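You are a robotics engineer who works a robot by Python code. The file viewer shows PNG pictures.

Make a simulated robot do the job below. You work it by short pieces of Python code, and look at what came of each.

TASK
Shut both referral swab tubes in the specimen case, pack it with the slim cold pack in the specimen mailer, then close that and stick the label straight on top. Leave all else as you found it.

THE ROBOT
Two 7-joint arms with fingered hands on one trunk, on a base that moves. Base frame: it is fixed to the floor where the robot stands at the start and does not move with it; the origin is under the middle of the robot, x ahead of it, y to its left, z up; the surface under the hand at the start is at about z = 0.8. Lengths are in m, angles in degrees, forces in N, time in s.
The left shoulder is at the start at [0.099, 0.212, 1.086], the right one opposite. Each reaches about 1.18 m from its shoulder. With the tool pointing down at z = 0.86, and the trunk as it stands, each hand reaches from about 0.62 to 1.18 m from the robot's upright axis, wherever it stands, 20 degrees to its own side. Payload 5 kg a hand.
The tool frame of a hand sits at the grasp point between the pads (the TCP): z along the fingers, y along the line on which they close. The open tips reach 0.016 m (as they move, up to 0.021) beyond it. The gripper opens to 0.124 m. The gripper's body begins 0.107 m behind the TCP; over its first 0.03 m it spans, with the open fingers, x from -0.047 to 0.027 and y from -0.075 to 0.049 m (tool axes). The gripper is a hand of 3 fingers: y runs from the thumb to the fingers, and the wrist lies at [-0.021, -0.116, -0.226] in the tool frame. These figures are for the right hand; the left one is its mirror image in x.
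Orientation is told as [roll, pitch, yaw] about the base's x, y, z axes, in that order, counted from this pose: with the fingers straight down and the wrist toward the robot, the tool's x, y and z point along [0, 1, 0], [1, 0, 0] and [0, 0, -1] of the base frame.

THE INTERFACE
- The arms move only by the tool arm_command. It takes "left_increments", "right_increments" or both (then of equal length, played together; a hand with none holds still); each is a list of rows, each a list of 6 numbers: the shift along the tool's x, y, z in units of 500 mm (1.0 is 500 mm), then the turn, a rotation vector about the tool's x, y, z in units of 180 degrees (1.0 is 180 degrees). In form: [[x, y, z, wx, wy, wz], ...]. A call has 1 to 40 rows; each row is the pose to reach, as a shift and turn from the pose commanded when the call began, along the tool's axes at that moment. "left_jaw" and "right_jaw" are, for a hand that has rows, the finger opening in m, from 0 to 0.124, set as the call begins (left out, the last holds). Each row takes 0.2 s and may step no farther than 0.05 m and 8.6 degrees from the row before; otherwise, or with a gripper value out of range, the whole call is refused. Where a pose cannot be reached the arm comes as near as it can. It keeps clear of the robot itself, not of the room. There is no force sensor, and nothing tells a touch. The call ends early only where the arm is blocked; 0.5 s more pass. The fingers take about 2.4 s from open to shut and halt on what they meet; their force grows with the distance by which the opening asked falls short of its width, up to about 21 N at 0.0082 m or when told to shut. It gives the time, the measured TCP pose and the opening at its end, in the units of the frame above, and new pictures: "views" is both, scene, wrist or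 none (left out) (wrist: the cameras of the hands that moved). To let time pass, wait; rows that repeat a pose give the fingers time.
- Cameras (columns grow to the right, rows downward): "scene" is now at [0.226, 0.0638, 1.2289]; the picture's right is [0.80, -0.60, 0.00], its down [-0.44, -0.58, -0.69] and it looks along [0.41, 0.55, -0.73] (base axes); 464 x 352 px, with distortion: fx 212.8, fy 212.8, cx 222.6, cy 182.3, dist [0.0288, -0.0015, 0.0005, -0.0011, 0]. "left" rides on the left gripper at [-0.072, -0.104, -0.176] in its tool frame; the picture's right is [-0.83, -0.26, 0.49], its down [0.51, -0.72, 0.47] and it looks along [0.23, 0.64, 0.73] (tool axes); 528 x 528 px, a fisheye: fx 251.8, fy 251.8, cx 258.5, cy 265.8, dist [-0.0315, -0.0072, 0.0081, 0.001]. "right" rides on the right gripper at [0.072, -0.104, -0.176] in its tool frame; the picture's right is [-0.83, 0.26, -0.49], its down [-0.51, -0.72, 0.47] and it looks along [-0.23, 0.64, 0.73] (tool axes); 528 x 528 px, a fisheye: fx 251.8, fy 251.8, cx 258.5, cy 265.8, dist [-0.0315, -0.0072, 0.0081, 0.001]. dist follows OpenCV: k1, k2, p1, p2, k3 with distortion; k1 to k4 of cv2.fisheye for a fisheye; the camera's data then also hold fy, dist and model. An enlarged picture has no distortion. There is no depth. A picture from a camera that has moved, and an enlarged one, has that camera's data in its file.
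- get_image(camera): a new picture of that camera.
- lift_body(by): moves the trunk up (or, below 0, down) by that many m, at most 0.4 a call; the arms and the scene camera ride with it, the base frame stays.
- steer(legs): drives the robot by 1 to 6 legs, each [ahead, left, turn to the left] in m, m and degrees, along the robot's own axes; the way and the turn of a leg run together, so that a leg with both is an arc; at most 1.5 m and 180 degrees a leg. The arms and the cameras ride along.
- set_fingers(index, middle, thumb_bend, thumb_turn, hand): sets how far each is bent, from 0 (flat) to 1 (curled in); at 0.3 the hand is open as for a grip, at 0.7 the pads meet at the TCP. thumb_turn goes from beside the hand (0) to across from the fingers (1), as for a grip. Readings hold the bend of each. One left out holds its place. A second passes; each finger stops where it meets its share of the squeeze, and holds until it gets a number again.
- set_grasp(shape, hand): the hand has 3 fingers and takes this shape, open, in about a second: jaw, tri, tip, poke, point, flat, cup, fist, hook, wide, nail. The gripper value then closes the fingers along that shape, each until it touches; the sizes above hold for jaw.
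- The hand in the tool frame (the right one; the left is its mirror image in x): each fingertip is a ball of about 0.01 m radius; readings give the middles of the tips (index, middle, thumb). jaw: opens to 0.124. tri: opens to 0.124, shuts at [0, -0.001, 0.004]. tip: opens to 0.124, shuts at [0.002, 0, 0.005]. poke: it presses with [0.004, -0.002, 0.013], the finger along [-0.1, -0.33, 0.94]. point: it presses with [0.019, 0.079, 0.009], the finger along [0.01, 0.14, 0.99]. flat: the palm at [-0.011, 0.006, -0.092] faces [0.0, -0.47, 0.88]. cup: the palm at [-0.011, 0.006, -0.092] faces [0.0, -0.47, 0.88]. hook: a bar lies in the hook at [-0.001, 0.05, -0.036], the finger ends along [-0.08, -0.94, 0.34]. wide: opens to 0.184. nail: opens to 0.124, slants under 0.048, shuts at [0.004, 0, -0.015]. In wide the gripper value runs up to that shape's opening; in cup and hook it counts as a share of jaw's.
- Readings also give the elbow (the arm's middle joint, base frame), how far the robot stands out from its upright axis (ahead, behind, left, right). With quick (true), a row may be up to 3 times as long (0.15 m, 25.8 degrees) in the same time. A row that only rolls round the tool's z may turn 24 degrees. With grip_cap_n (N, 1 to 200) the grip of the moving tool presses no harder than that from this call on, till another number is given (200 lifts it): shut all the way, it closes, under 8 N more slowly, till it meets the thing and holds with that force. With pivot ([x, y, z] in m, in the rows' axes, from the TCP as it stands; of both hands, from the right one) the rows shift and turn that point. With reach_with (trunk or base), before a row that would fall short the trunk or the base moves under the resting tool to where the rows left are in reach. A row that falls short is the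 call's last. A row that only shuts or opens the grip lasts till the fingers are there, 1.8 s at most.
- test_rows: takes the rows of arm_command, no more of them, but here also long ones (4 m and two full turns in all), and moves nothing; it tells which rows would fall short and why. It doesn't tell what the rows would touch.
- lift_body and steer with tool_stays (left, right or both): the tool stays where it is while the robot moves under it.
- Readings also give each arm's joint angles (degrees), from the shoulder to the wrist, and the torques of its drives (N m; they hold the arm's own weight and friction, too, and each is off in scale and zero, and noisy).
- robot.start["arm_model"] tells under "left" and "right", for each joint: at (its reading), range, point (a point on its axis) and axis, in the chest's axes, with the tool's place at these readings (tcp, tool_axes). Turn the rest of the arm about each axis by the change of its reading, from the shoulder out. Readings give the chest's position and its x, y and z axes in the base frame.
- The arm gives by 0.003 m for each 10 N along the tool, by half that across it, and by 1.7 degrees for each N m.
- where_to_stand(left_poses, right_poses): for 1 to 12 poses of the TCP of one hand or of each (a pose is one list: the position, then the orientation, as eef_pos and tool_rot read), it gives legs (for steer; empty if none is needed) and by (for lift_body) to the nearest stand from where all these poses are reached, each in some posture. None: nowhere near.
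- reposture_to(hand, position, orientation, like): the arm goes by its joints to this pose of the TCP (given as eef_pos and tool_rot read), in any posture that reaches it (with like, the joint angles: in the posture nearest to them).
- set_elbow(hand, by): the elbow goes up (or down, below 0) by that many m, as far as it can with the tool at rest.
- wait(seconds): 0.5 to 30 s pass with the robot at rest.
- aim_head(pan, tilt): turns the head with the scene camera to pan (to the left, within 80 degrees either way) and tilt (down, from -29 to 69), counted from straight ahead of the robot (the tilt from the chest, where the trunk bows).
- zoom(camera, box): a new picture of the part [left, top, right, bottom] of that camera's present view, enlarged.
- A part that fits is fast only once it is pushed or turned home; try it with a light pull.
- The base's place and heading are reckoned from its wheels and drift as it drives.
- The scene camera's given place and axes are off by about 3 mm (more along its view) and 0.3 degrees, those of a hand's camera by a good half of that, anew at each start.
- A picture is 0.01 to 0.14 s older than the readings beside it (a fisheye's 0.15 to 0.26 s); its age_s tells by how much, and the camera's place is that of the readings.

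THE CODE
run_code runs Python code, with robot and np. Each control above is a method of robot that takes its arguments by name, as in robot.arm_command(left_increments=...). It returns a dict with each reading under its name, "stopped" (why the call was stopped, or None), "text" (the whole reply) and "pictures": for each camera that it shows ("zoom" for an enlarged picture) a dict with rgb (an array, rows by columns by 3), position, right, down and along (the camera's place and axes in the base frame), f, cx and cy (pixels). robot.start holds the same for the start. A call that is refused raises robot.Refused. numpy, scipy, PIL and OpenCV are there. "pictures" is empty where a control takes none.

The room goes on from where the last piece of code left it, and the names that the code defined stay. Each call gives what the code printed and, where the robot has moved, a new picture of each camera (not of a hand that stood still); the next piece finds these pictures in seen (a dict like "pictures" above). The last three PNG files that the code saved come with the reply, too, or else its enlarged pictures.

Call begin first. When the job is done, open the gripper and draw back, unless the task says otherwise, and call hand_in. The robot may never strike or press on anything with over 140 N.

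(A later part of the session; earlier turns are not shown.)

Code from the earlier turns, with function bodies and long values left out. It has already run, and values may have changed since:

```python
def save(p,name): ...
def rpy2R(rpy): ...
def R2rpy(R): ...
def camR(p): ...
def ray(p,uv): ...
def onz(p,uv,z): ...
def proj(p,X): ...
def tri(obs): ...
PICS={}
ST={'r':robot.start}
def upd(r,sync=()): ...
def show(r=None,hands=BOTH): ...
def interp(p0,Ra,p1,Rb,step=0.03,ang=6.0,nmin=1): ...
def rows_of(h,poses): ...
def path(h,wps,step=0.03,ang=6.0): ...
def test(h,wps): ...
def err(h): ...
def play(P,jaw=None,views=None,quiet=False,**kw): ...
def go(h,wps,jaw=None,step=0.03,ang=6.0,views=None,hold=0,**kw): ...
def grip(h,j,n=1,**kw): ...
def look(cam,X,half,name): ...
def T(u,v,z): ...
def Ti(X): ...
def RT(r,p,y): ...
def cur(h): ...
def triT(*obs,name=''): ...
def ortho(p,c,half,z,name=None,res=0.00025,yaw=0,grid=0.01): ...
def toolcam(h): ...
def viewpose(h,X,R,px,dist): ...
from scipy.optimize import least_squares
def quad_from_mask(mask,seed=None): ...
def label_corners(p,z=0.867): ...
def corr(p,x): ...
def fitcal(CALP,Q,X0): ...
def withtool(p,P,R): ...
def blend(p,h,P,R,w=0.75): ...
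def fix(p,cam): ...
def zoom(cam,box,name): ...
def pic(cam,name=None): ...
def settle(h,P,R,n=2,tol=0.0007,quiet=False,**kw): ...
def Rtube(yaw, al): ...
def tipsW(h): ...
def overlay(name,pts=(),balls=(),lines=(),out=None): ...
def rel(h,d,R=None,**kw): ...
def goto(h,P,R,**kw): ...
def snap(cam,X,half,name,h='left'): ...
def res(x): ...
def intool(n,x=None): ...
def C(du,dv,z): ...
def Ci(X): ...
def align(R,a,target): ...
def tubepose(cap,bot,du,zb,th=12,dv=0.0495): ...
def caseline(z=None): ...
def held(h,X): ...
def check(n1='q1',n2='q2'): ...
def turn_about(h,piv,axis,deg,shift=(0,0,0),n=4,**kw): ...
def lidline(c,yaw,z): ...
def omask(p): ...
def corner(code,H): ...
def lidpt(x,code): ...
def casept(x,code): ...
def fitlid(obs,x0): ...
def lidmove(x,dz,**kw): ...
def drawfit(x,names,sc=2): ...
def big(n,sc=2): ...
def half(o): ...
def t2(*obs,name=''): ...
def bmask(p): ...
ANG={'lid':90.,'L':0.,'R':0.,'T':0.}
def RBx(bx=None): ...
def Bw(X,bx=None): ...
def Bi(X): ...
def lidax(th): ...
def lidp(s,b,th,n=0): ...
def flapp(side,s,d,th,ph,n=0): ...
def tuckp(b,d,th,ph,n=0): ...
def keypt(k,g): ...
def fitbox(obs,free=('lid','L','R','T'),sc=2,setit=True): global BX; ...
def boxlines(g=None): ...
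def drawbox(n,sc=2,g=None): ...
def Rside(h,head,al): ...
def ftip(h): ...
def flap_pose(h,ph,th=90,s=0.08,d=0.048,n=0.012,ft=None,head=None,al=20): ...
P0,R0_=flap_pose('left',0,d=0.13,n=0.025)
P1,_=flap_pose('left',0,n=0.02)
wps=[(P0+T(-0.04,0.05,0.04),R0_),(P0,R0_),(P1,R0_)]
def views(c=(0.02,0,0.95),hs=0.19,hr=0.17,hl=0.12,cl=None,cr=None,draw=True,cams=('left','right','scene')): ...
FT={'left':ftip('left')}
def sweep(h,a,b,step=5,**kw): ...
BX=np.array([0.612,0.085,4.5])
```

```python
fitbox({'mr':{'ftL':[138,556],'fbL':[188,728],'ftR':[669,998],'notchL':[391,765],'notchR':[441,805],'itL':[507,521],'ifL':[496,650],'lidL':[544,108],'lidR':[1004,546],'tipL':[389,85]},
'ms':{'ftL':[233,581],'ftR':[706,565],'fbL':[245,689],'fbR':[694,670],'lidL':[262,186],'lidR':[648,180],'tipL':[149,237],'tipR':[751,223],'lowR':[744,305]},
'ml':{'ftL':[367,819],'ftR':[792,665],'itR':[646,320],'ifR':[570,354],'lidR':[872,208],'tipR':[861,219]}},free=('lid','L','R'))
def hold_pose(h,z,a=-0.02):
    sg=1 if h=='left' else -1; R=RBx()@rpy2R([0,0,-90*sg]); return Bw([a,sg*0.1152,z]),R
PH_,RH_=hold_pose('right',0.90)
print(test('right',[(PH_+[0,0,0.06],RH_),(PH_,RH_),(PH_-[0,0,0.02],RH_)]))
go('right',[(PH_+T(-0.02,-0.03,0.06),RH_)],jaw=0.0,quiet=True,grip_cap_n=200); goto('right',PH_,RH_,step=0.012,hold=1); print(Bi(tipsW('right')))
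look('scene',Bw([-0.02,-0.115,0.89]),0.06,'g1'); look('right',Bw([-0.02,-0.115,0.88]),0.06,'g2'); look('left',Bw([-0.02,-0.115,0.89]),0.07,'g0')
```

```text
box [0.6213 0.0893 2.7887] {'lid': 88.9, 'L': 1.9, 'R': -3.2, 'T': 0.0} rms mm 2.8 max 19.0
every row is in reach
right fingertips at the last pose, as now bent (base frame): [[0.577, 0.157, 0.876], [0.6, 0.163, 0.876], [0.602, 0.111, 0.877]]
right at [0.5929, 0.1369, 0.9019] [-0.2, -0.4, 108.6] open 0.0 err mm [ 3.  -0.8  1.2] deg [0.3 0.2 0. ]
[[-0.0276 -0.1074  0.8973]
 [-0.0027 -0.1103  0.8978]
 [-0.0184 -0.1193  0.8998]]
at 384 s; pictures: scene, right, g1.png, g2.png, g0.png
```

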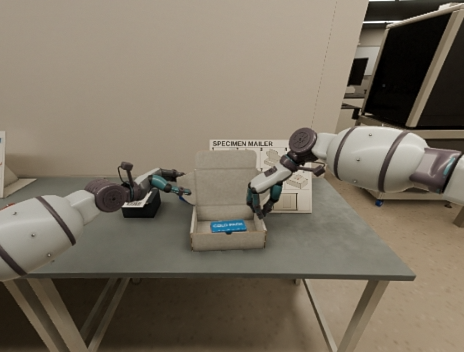

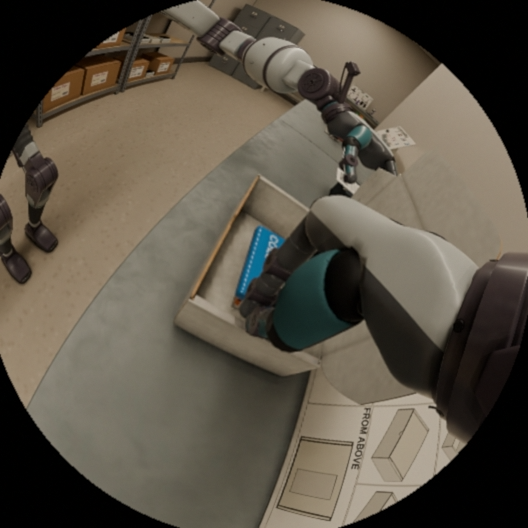

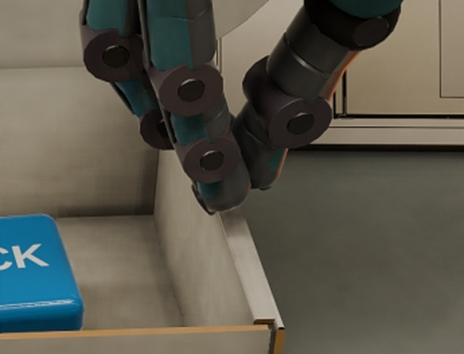

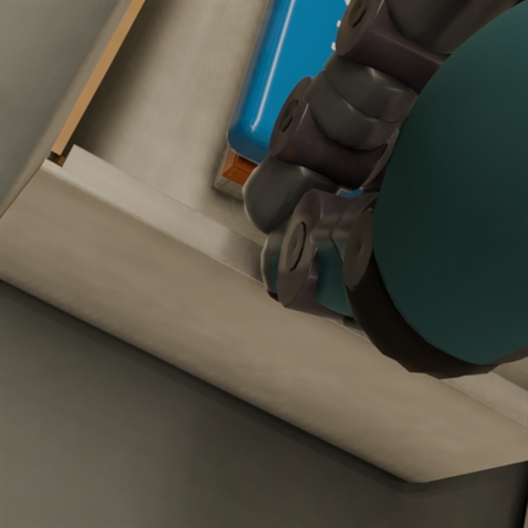

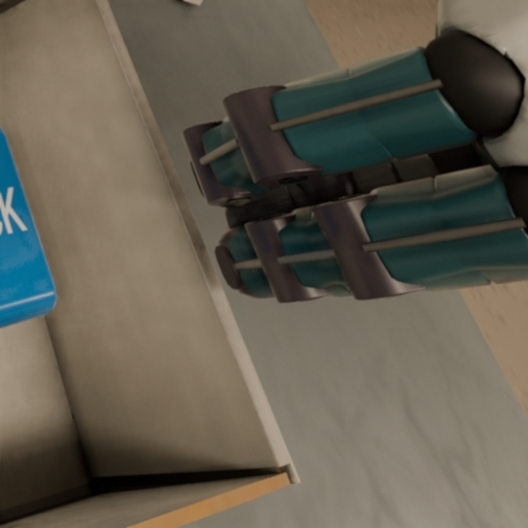

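```python
ANG.update(lid=89.5,L=0.,R=0.)
rel('right',RBx()@[0,-0.0015,-0.012],step=0.004,hold=1)
for k in range(3):
    r=rel('right',[0,0,-0.003],hold=0)
    if err('right')[0][2]>0.007: break
print(Bi(tipsW('right')))
go('left',[flap_pose('left',0,ft=FT['left'],n=0.02,s=0.075,d=0.05)],quiet=True)
go('left',sweep('left',0,35,s=0.075,d=0.05),hold=1)
ANG['L']=35.
views(cl=(0.05,0.1,0.95),hl=0.1,cr=(0.04,0.08,0.95),hr=0.13)
```

```text
right at [0.594, 0.1359, 0.8903] [-0.2, -0.4, 108.6] open 0.0 err mm [ 3.6 -0.4  1.6] deg [0.3 0.2 0. ]
right at [0.5938, 0.1378, 0.8892] [-0.4, -0.3, 108.6] open 0.0 err mm [3.4 1.5 3.5] deg [ 0.2 -0.   0. ]
right at [0.592, 0.1374, 0.8885] [-0.5, -0.3, 108.5] open 0.0 err mm [1.6 1.1 5.8] deg [ 0.3 -0.1 -0.1]
right at [0.592, 0.1366, 0.8877] [-0.6, -0.5, 108.6] open 0.0 err mm [1.6 0.3 8. ] deg [ 0.5 -0.2  0. ]
[[-0.0275 -0.1088  0.8831]
 [-0.0038 -0.1119  0.8858]
 [-0.0176 -0.1187  0.8852]]
left at [0.5468, 0.3894, 0.9551] [-69.8, -0.3, 45.2] open 0.0699 err mm [-0.1  0.8 -0.8] deg [ 0.4 -0.1 -0.2]
at 394 s; pictures: scene, right, left, ml.png, mr.png, ms.png
```

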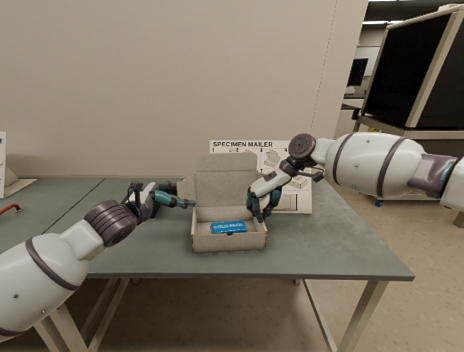

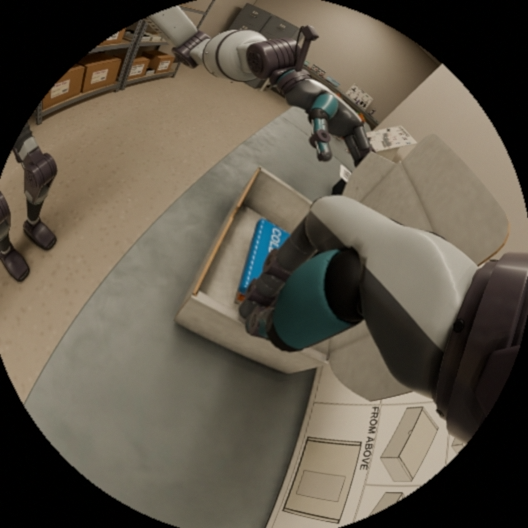

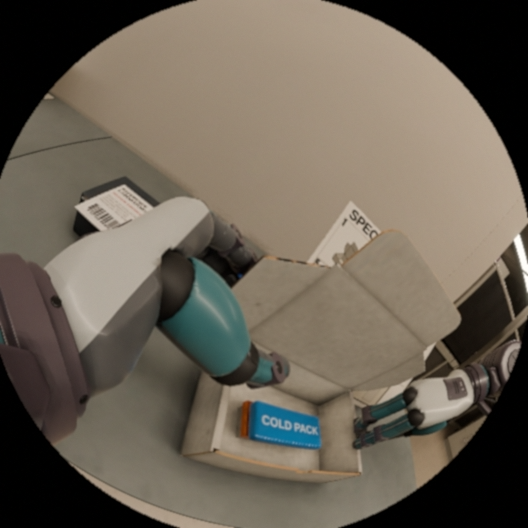

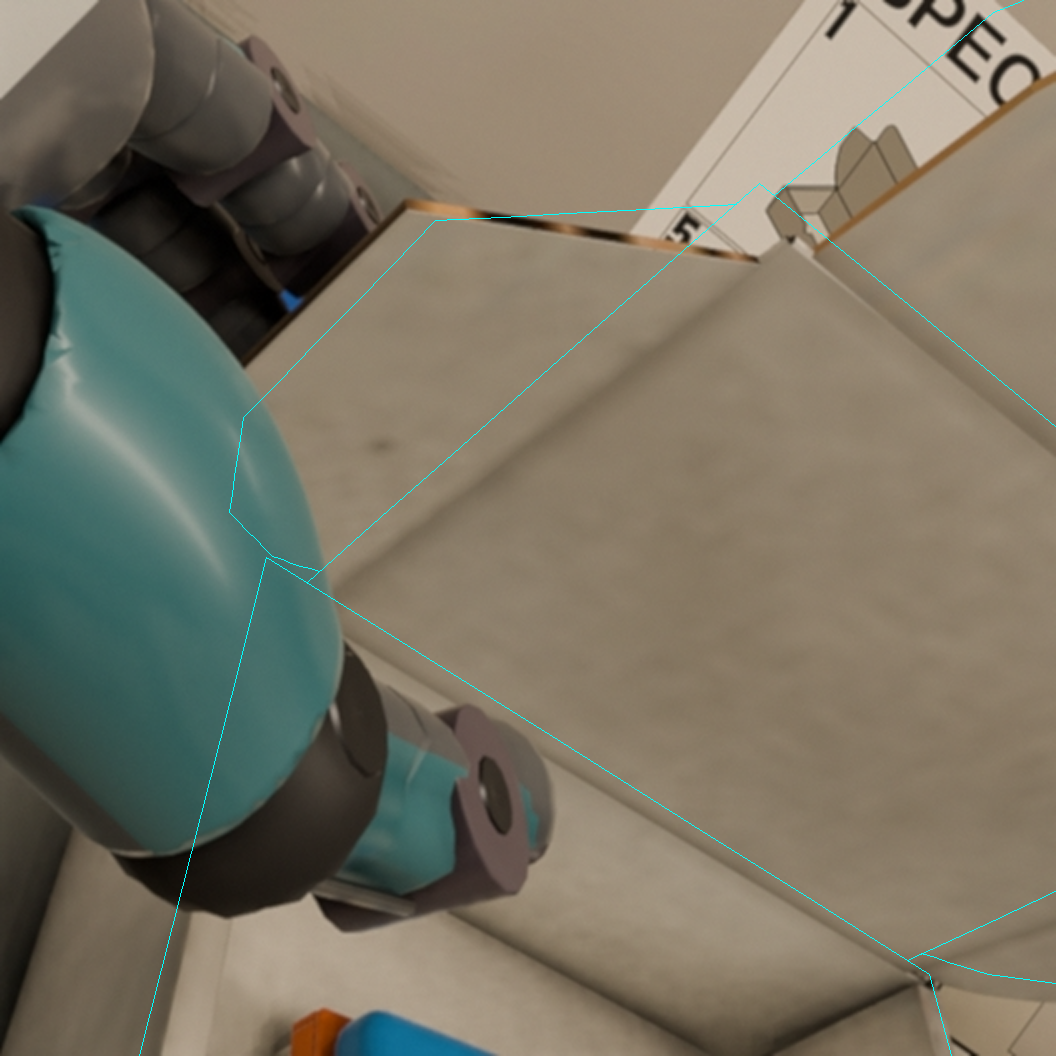

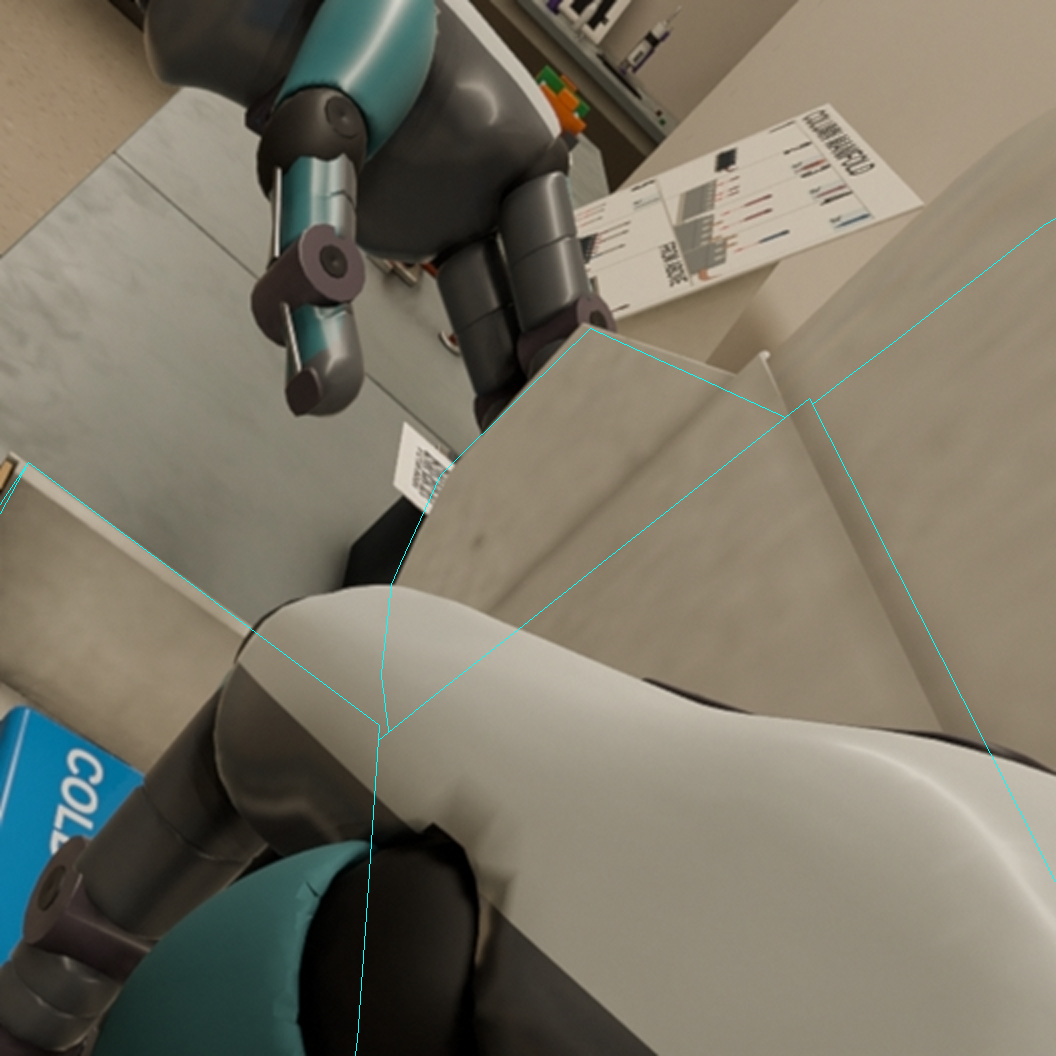

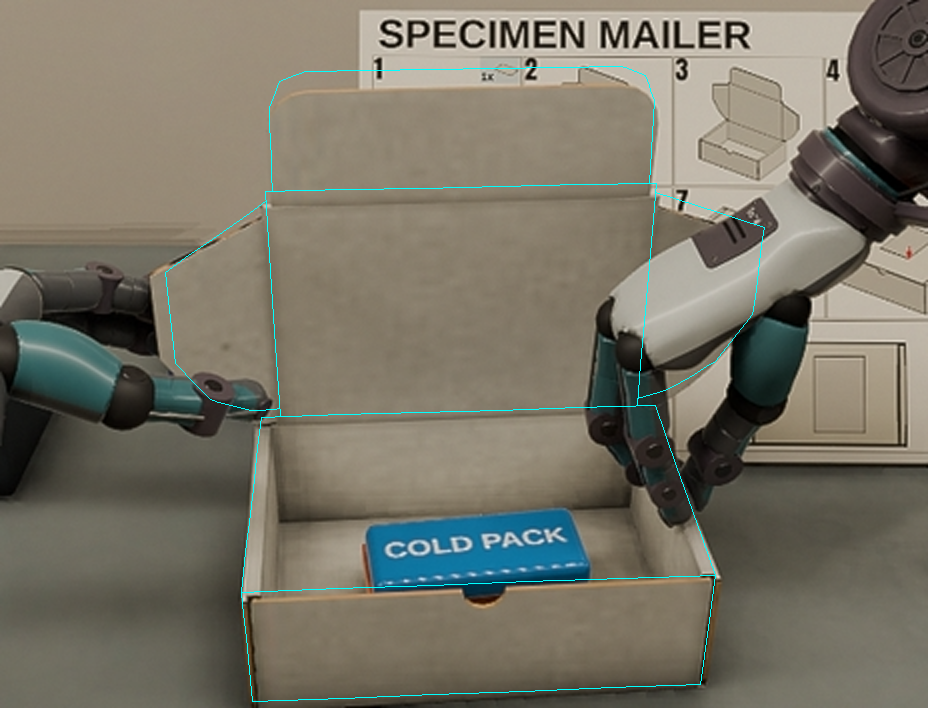

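```python
fitbox({'ml':{'tipL':[408,203],'lidL':[790,238],'itR':[920,988]},'mr':{'tipL':[583,323],'lidL':[764,353],'ftL':[18,453]},'ms':{'ftL':[246,599],'ftR':[720,578],'fbL':[256,706],'lidL':[268,207],'lidR':[658,194],'tipL':[150,278]}},free=('lid','L'))
print(Bi(tipsW('left')))
go('left',sweep('left',25,60,s=0.075,d=0.05,th=82),hold=1)
views(cl=(0.04,0.1,0.95),hl=0.1,cr=(0.03,0.08,0.95),hr=0.13,draw=False)
```

```text
box [0.6171 0.0875 3.2011] {'lid': 84.6, 'L': 19.5, 'R': 0.0, 'T': 0.0} rms mm 1.0 max 2.1
[[ 0.0651  0.1528  0.9618]
 [ 0.0614  0.1606  0.9393]
 [-0.0175  0.1165  0.9543]]
left at [0.5243, 0.3612, 0.9511] [-69.9, -0.1, 54.4] open 0.0698 err mm [0.2 1.2 1.2] deg [ 0.1  0.  -0.1]
at 396 s; pictures: scene, left, ml.png, mr.png, ms.png
```

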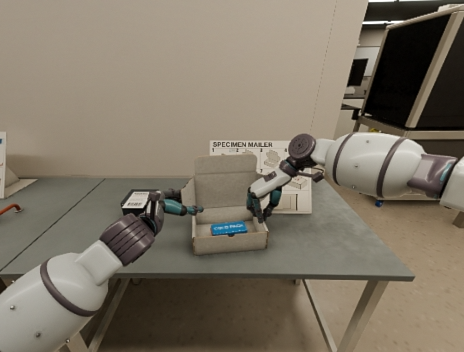

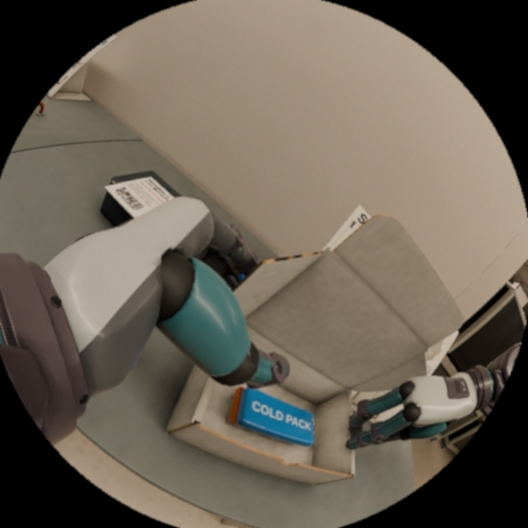

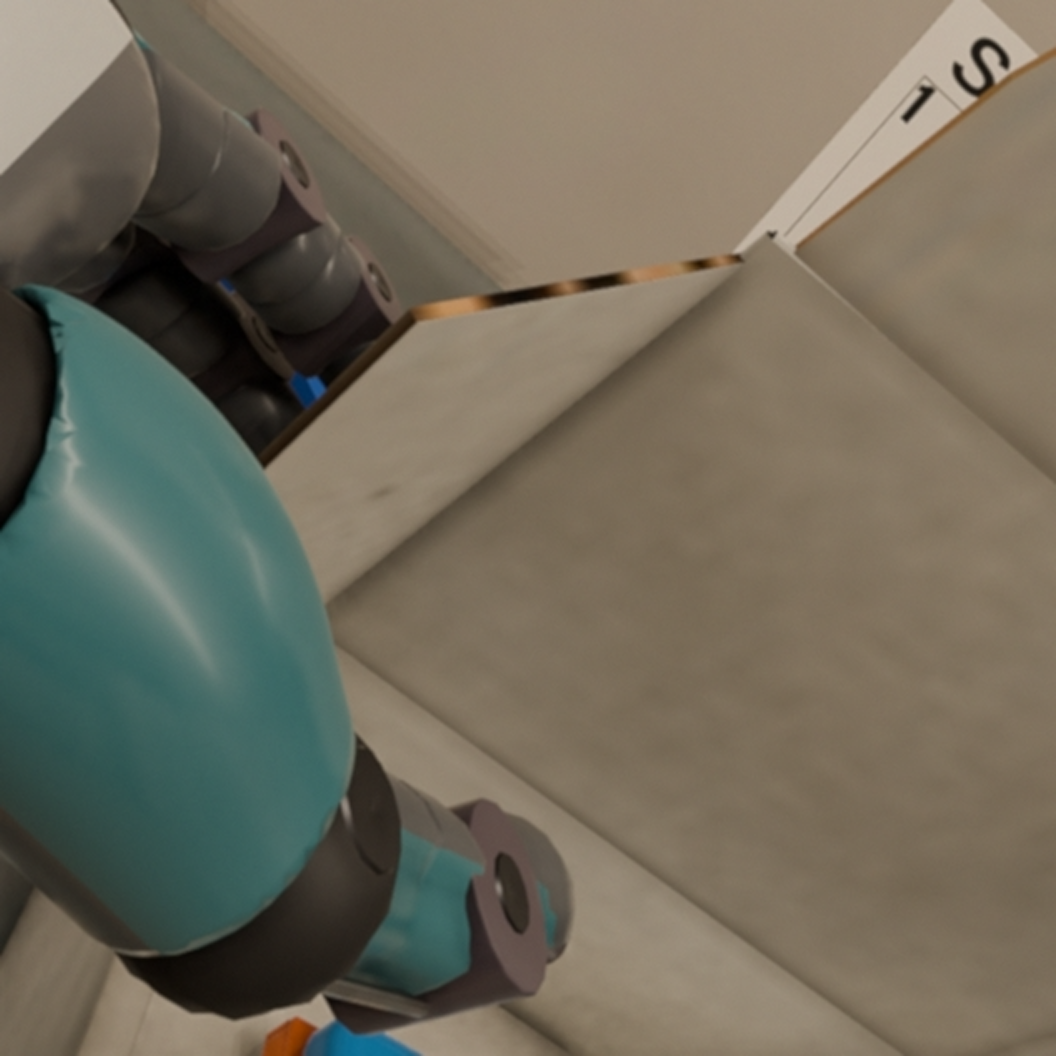

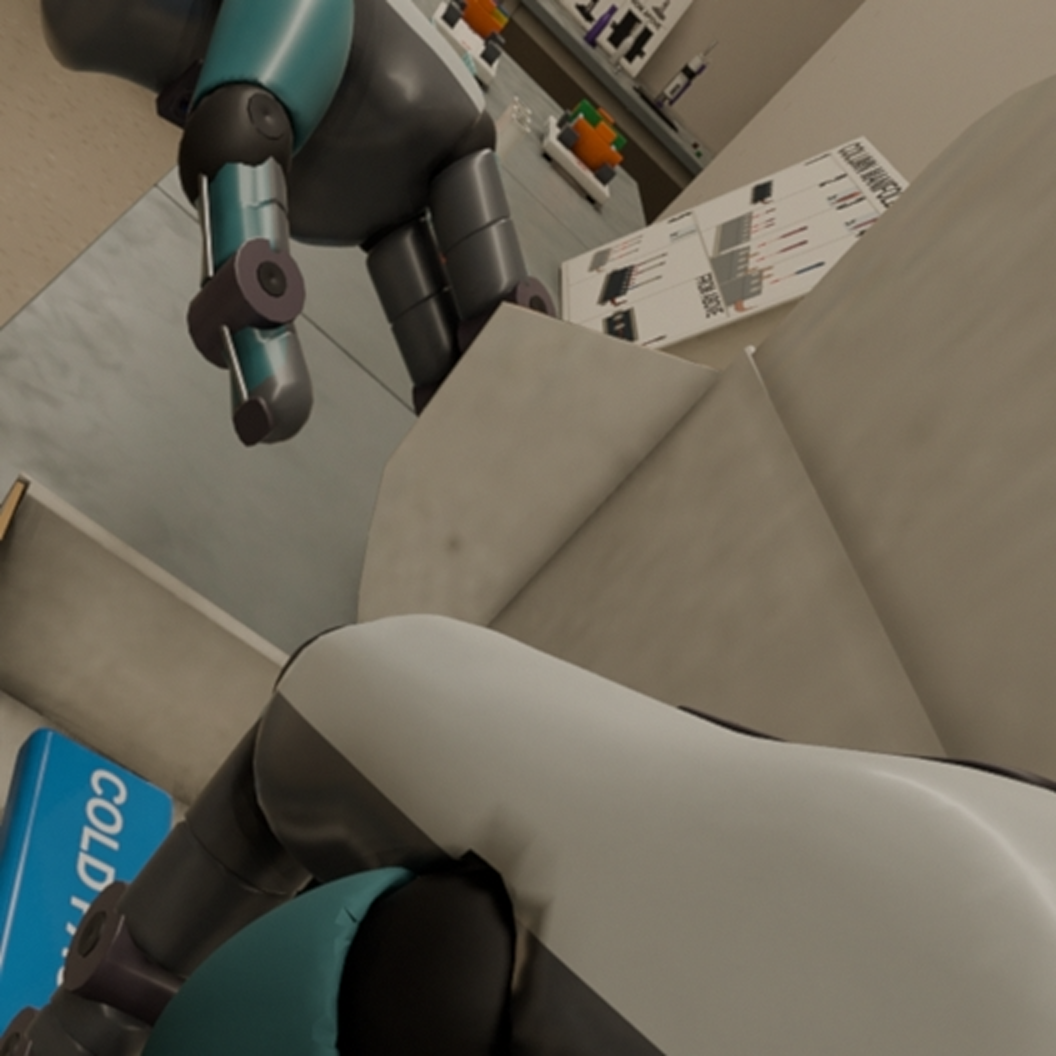

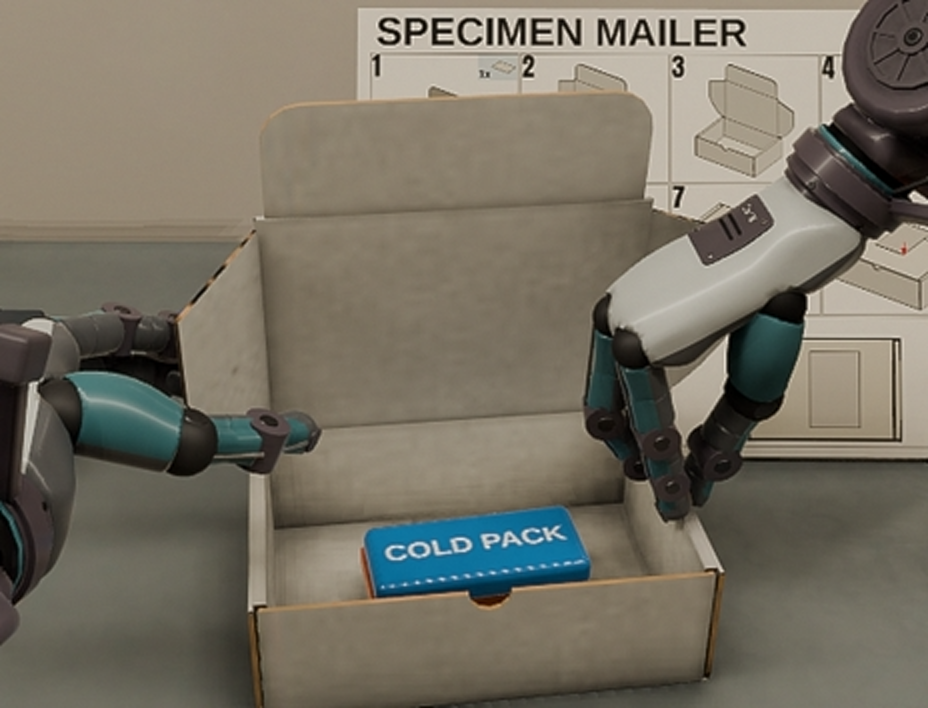

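```python
fitbox({'ml':{'tipL':[414,315],'lidL':[771,235]},'mr':{'tipL':[503,303],'lidL':[750,348],'ftL':[22,475],'lowL':[385,463]},'ms':{'ftL':[248,610],'ftR':[724,572],'fbR':[710,680],'lidL':[255,218],'lidR':[652,197],'tipL':[178,319]}},free=('lid','L'))
print(Bi(tipsW('left')),err('right'))
go('left',sweep('left',ANG['L'],105,s=0.075,d=0.048,th=84),hold=1)
views(cl=(0.04,0.08,0.95),hl=0.1,cr=(0.03,0.08,0.95),hr=0.13,draw=False)
```

```text
box [0.6117 0.087  6.2241] {'lid': 82.8, 'L': 48.9, 'R': 0.0, 'T': 0.0} rms mm 0.9 max 2.1
[[ 0.0449  0.1382  0.9577]
 [ 0.0409  0.1468  0.9348]
 [-0.0332  0.0931  0.9505]] (array([ 0.0015, -0.    ,  0.0079]), array([ 0.3493, -0.0933, -0.0788]))
left at [0.5282, 0.3145, 0.9499] [-70.2, 0.1, 73.3] open 0.0698 err mm [-0.1  2.1 -0.4] deg [-0.2 -0.2  0.2]
at 399 s; pictures: scene, left, ml.png, mr.png, ms.png
```

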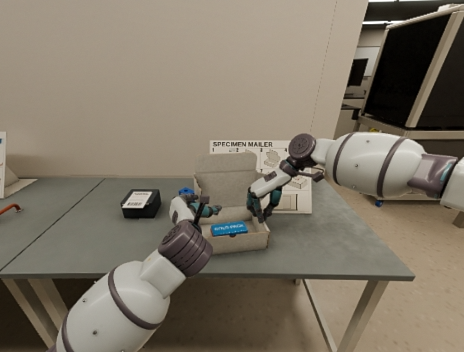

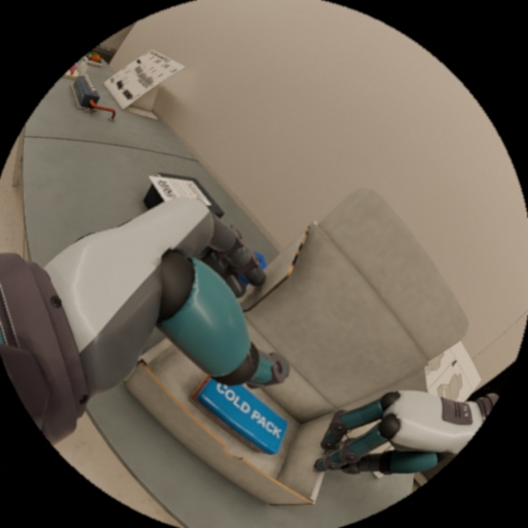

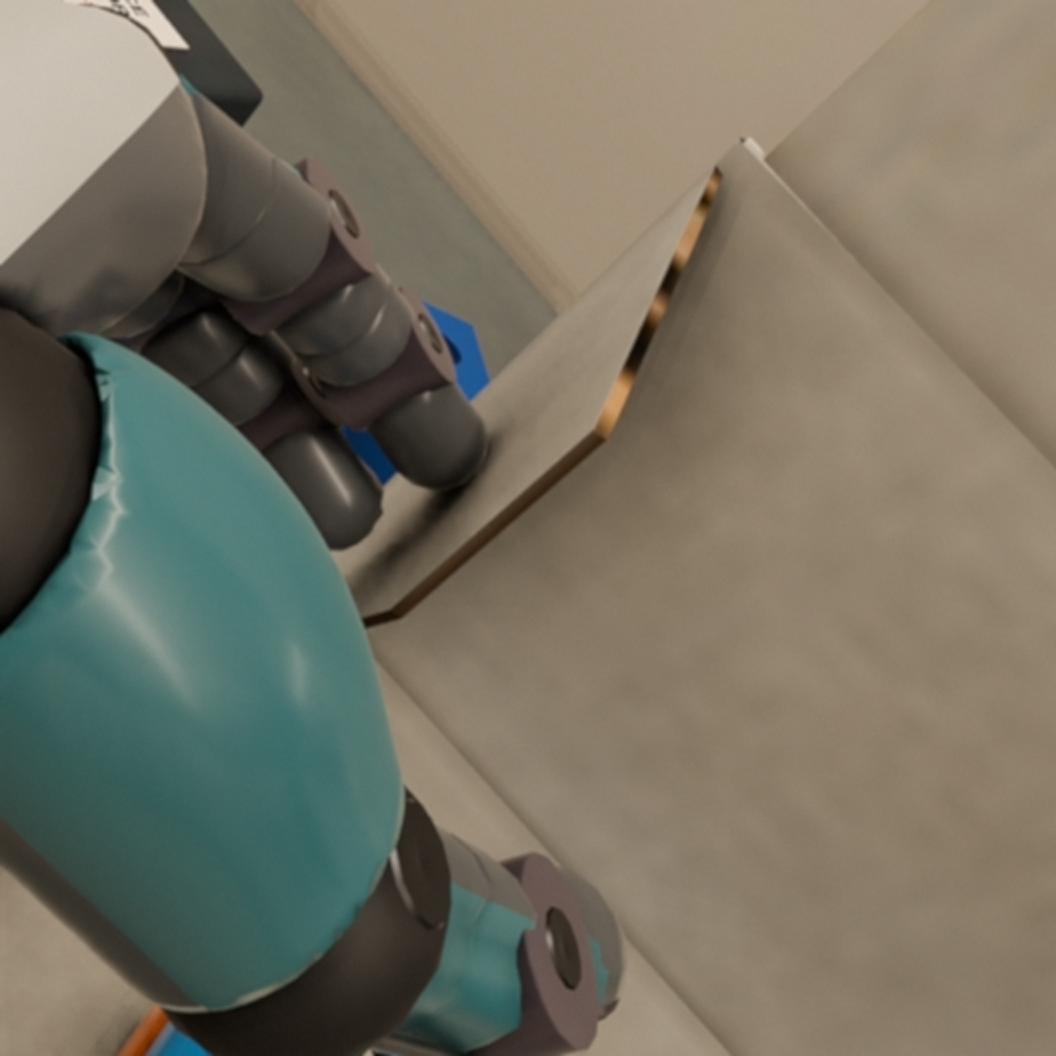

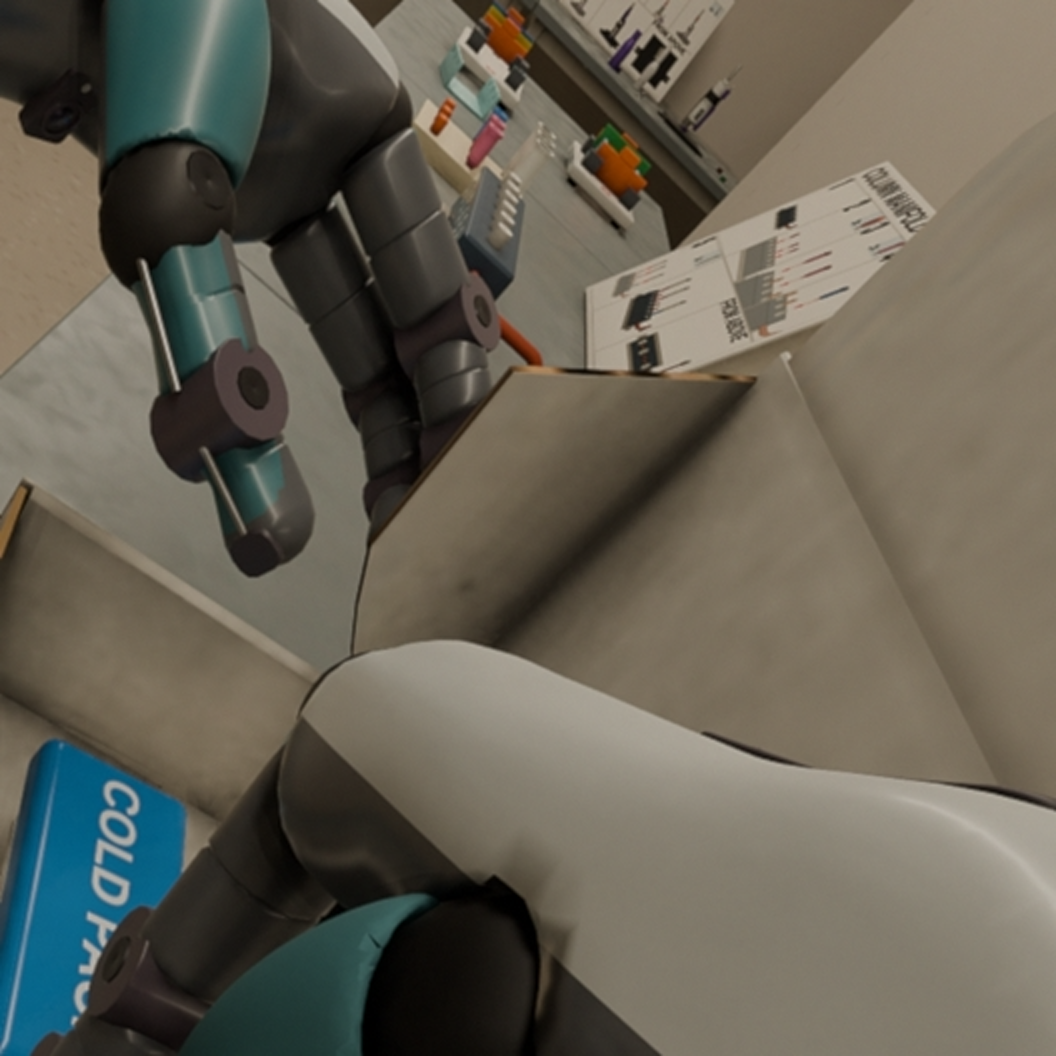

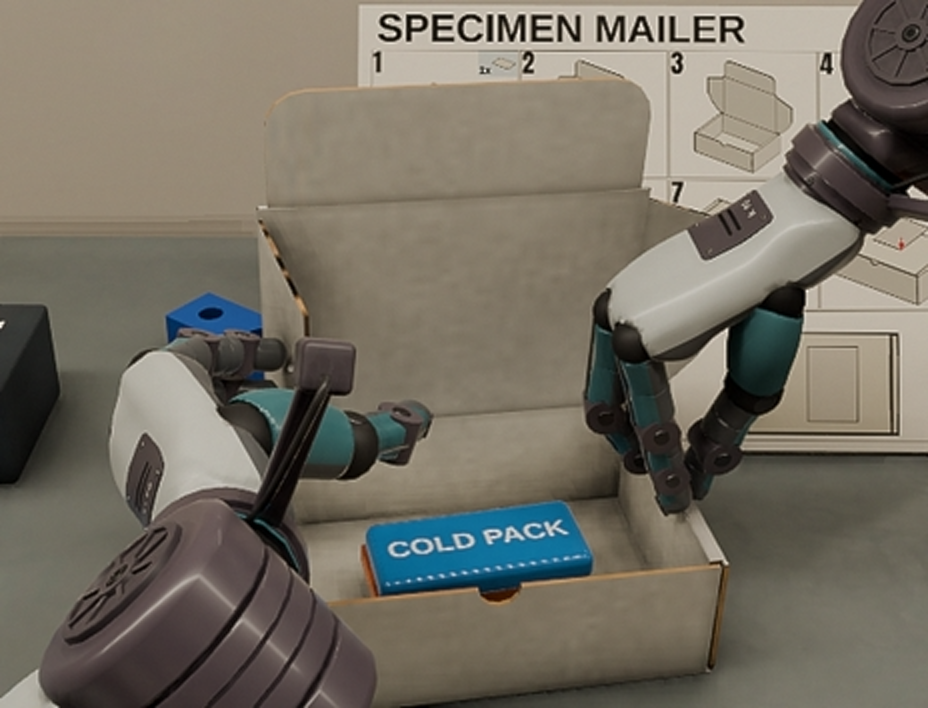

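```python
fitbox({'ml':{'tipL':[604,438],'lidL':[744,140],'lowL':[398,618]},'mr':{'tipL':[514,372],'lidL':[784,354],'ftL':[24,480],'lowL':[371,546]},'ms':{'ftR':[728,564],'fbR':[714,672],'lidL':[258,207],'lidR':[650,188],'tipL':[306,316]}},free=('lid','L'))
print(Bi(tipsW('left')))
go('left',sweep('left',ANG['L'],130,s=0.08,d=0.046,th=88,n=0.013),hold=2)
look('scene',Bw([0.04,0.05,0.97]),0.1,'g1'); look('left',Bw([0.04,0.08,0.97]),0.09,'g0')
go('left',sweep('left',130,55,s=0.08,d=0.046,th=88,n=0.013,step=8),hold=2)
views(cl=(0.04,0.1,0.95),hl=0.1,cr=(0.03,0.08,0.95),hr=0.13,draw=False,cams=('left','scene'))
```

```text
box [0.6065 0.0857 8.091 ] {'lid': 86.6, 'L': 110.3, 'R': 0.0, 'T': 0.0} rms mm 1.6 max 4.6
[[ 0.031   0.1066  0.9557]
 [ 0.0269  0.1119  0.9343]
 [-0.0291  0.0397  0.9495]]
left at [0.5449, 0.2947, 0.9588] [-70.1, -0.2, 83.9] open 0.0704 err mm [-0.4  0.8 -0.5] deg [ 0.2 -0.1  0.3]
left at [0.5173, 0.3565, 0.9584] [-69.8, -0.2, 57.7] open 0.0702 err mm [ 0.8 -2.6 -1.4] deg [0.3 0.1 0.1]
at 403 s; pictures: scene, left, g0.png, ml.png, ms.png
```

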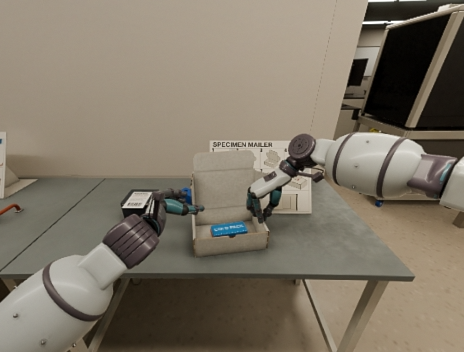

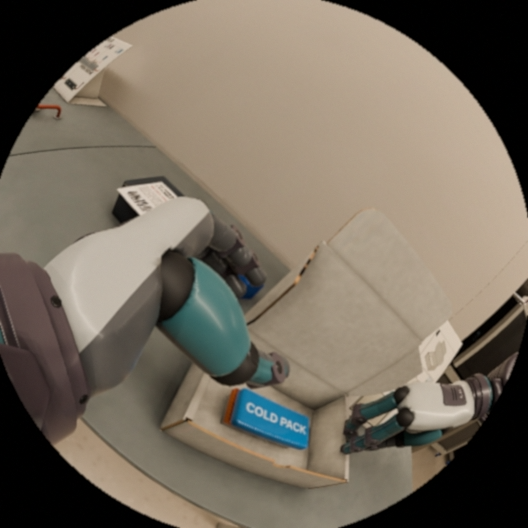

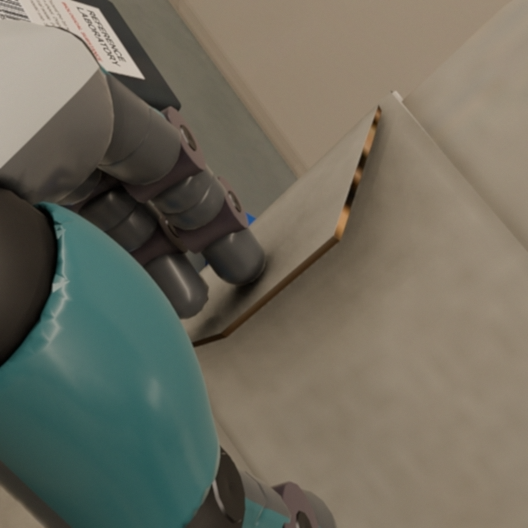

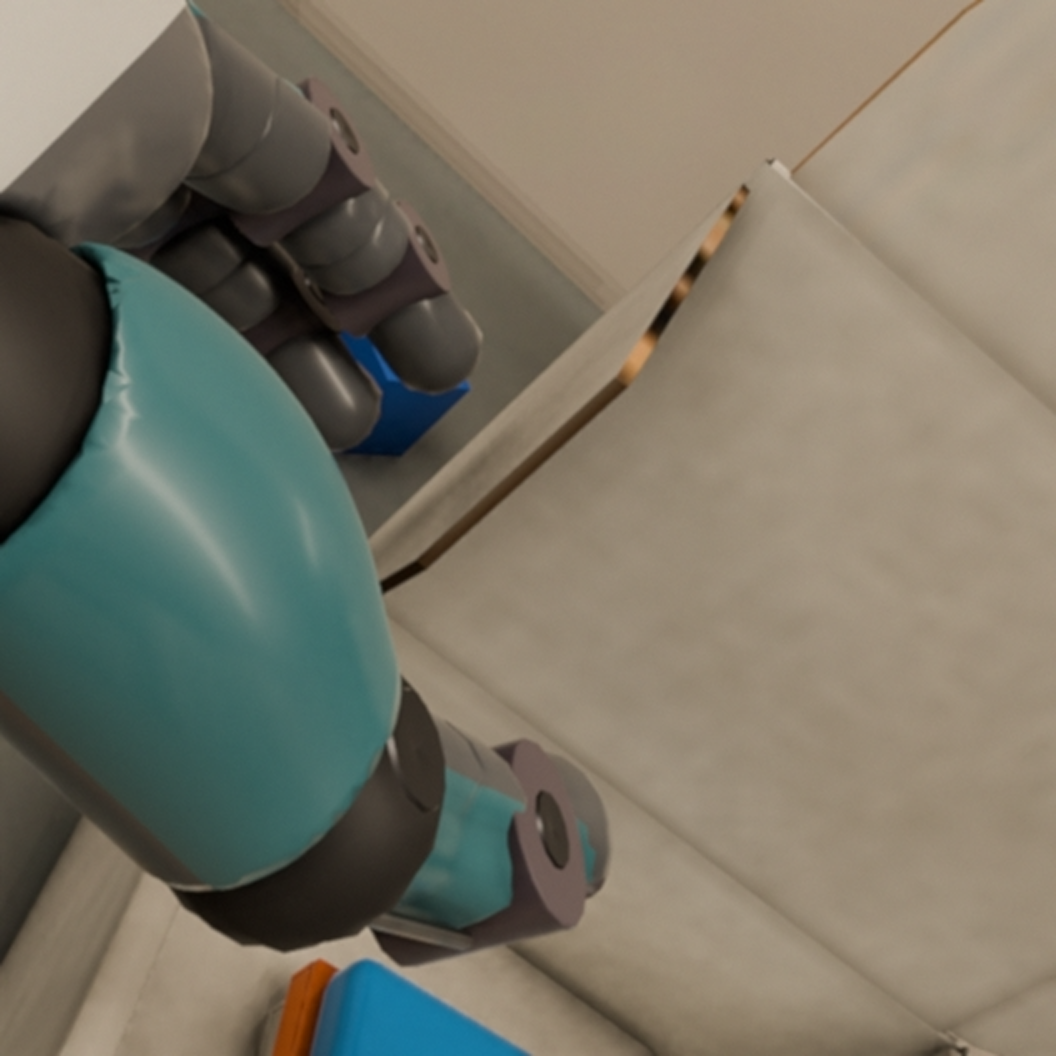

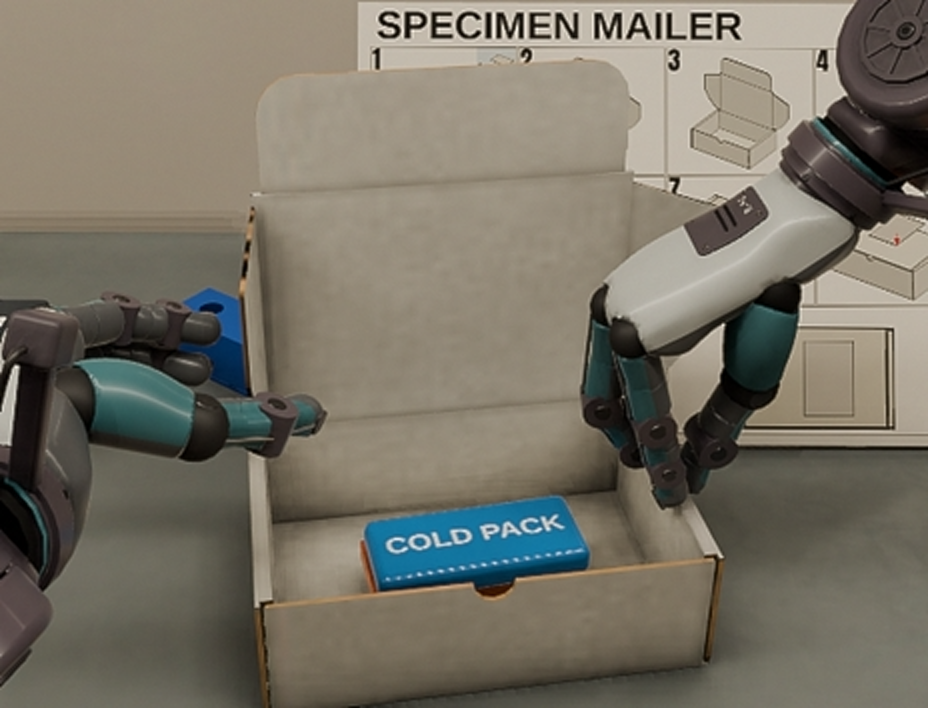

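```python
fitbox({'ml':{'tipL':[624,383],'lidL':[772,160],'lowL':[422,567],'itR':[945,1045]},'ms':{'ftL':[254,605],'ftR':[725,556],'fbR':[711,662],'lidL':[251,194],'lidR':[633,171],'tipL':[243,293]}},free=('lid','L'))
b0=BX.copy()
def fitang(obs,free,sc=2):
    def res(x):
        g=dict(ANG); g.update(zip(free,x)); out=[]
        for n,d in obs.items():
            p=PICS[n]
            for k,uv in d.items():
                X=Bw(keypt(k,g)); dep=(X-p['position'])@p['along']; out+=list((proj(p,X)-((np.array(uv)+0.5)/sc-0.5))/p['f']*dep*1000)
        return np.array(out)
    s=least_squares(res,[ANG[f] for f in free]); print(dict(zip(free,s.x.round(1))),'res mm',s.fun.round(1)); return dict(zip(free,s.x))
fitang({'g0':{'tipL':[339,238],'lidL':[396,92],'lowL':[223,336]}},('lid','L'),sc=1)
```

```text
box [0.6079 0.0867 8.3015] {'lid': 92.4, 'L': 84.3, 'R': 0.0, 'T': 0.0} rms mm 1.1 max 2.3
{'lid': np.float64(95.6), 'L': np.float64(128.6)} res mm [ 1.  -2.5 -8.2  1.8  1.4 -0.7]
at 403 s; pictures: none, as the robot has not moved
```

```python
def sweep2(h,a,b,step=6,s=0.075,d=0.048,n=0.013,th0=90,k=0.13):
    m=max(1,int(np.ceil(abs(b-a)/step))); return [flap_pose(h,f,ft=FT[h],s=s,d=d,n=n,th=th0+k*max(0,f-100)) for f in np.linspace(a,b,m+1)]
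go('left',sweep2('left',60,148),hold=4)
look('left',Bw([0.05,0.08,0.97]),0.09,'g0')
go('left',sweep2('left',148,65,step=8),hold=2)
views(cl=(0.04,0.1,0.95),hl=0.1,draw=False,cams=('left','scene'))
```

```text
left at [0.5681, 0.2906, 0.9586] [-70.1, -0.1, 83.9] open 0.0696 err mm [-0.5  1.1 -0.8] deg [ 0.1 -0.1  0.1]
left at [0.5195, 0.3531, 0.9548] [-70.1, -0.3, 61.4] open 0.07 err mm [ 2.6  0.9 -1.1] deg [ 0.2 -0.2  0.1]
at 410 s; pictures: scene, left, g0.png, ml.png, ms.png
```

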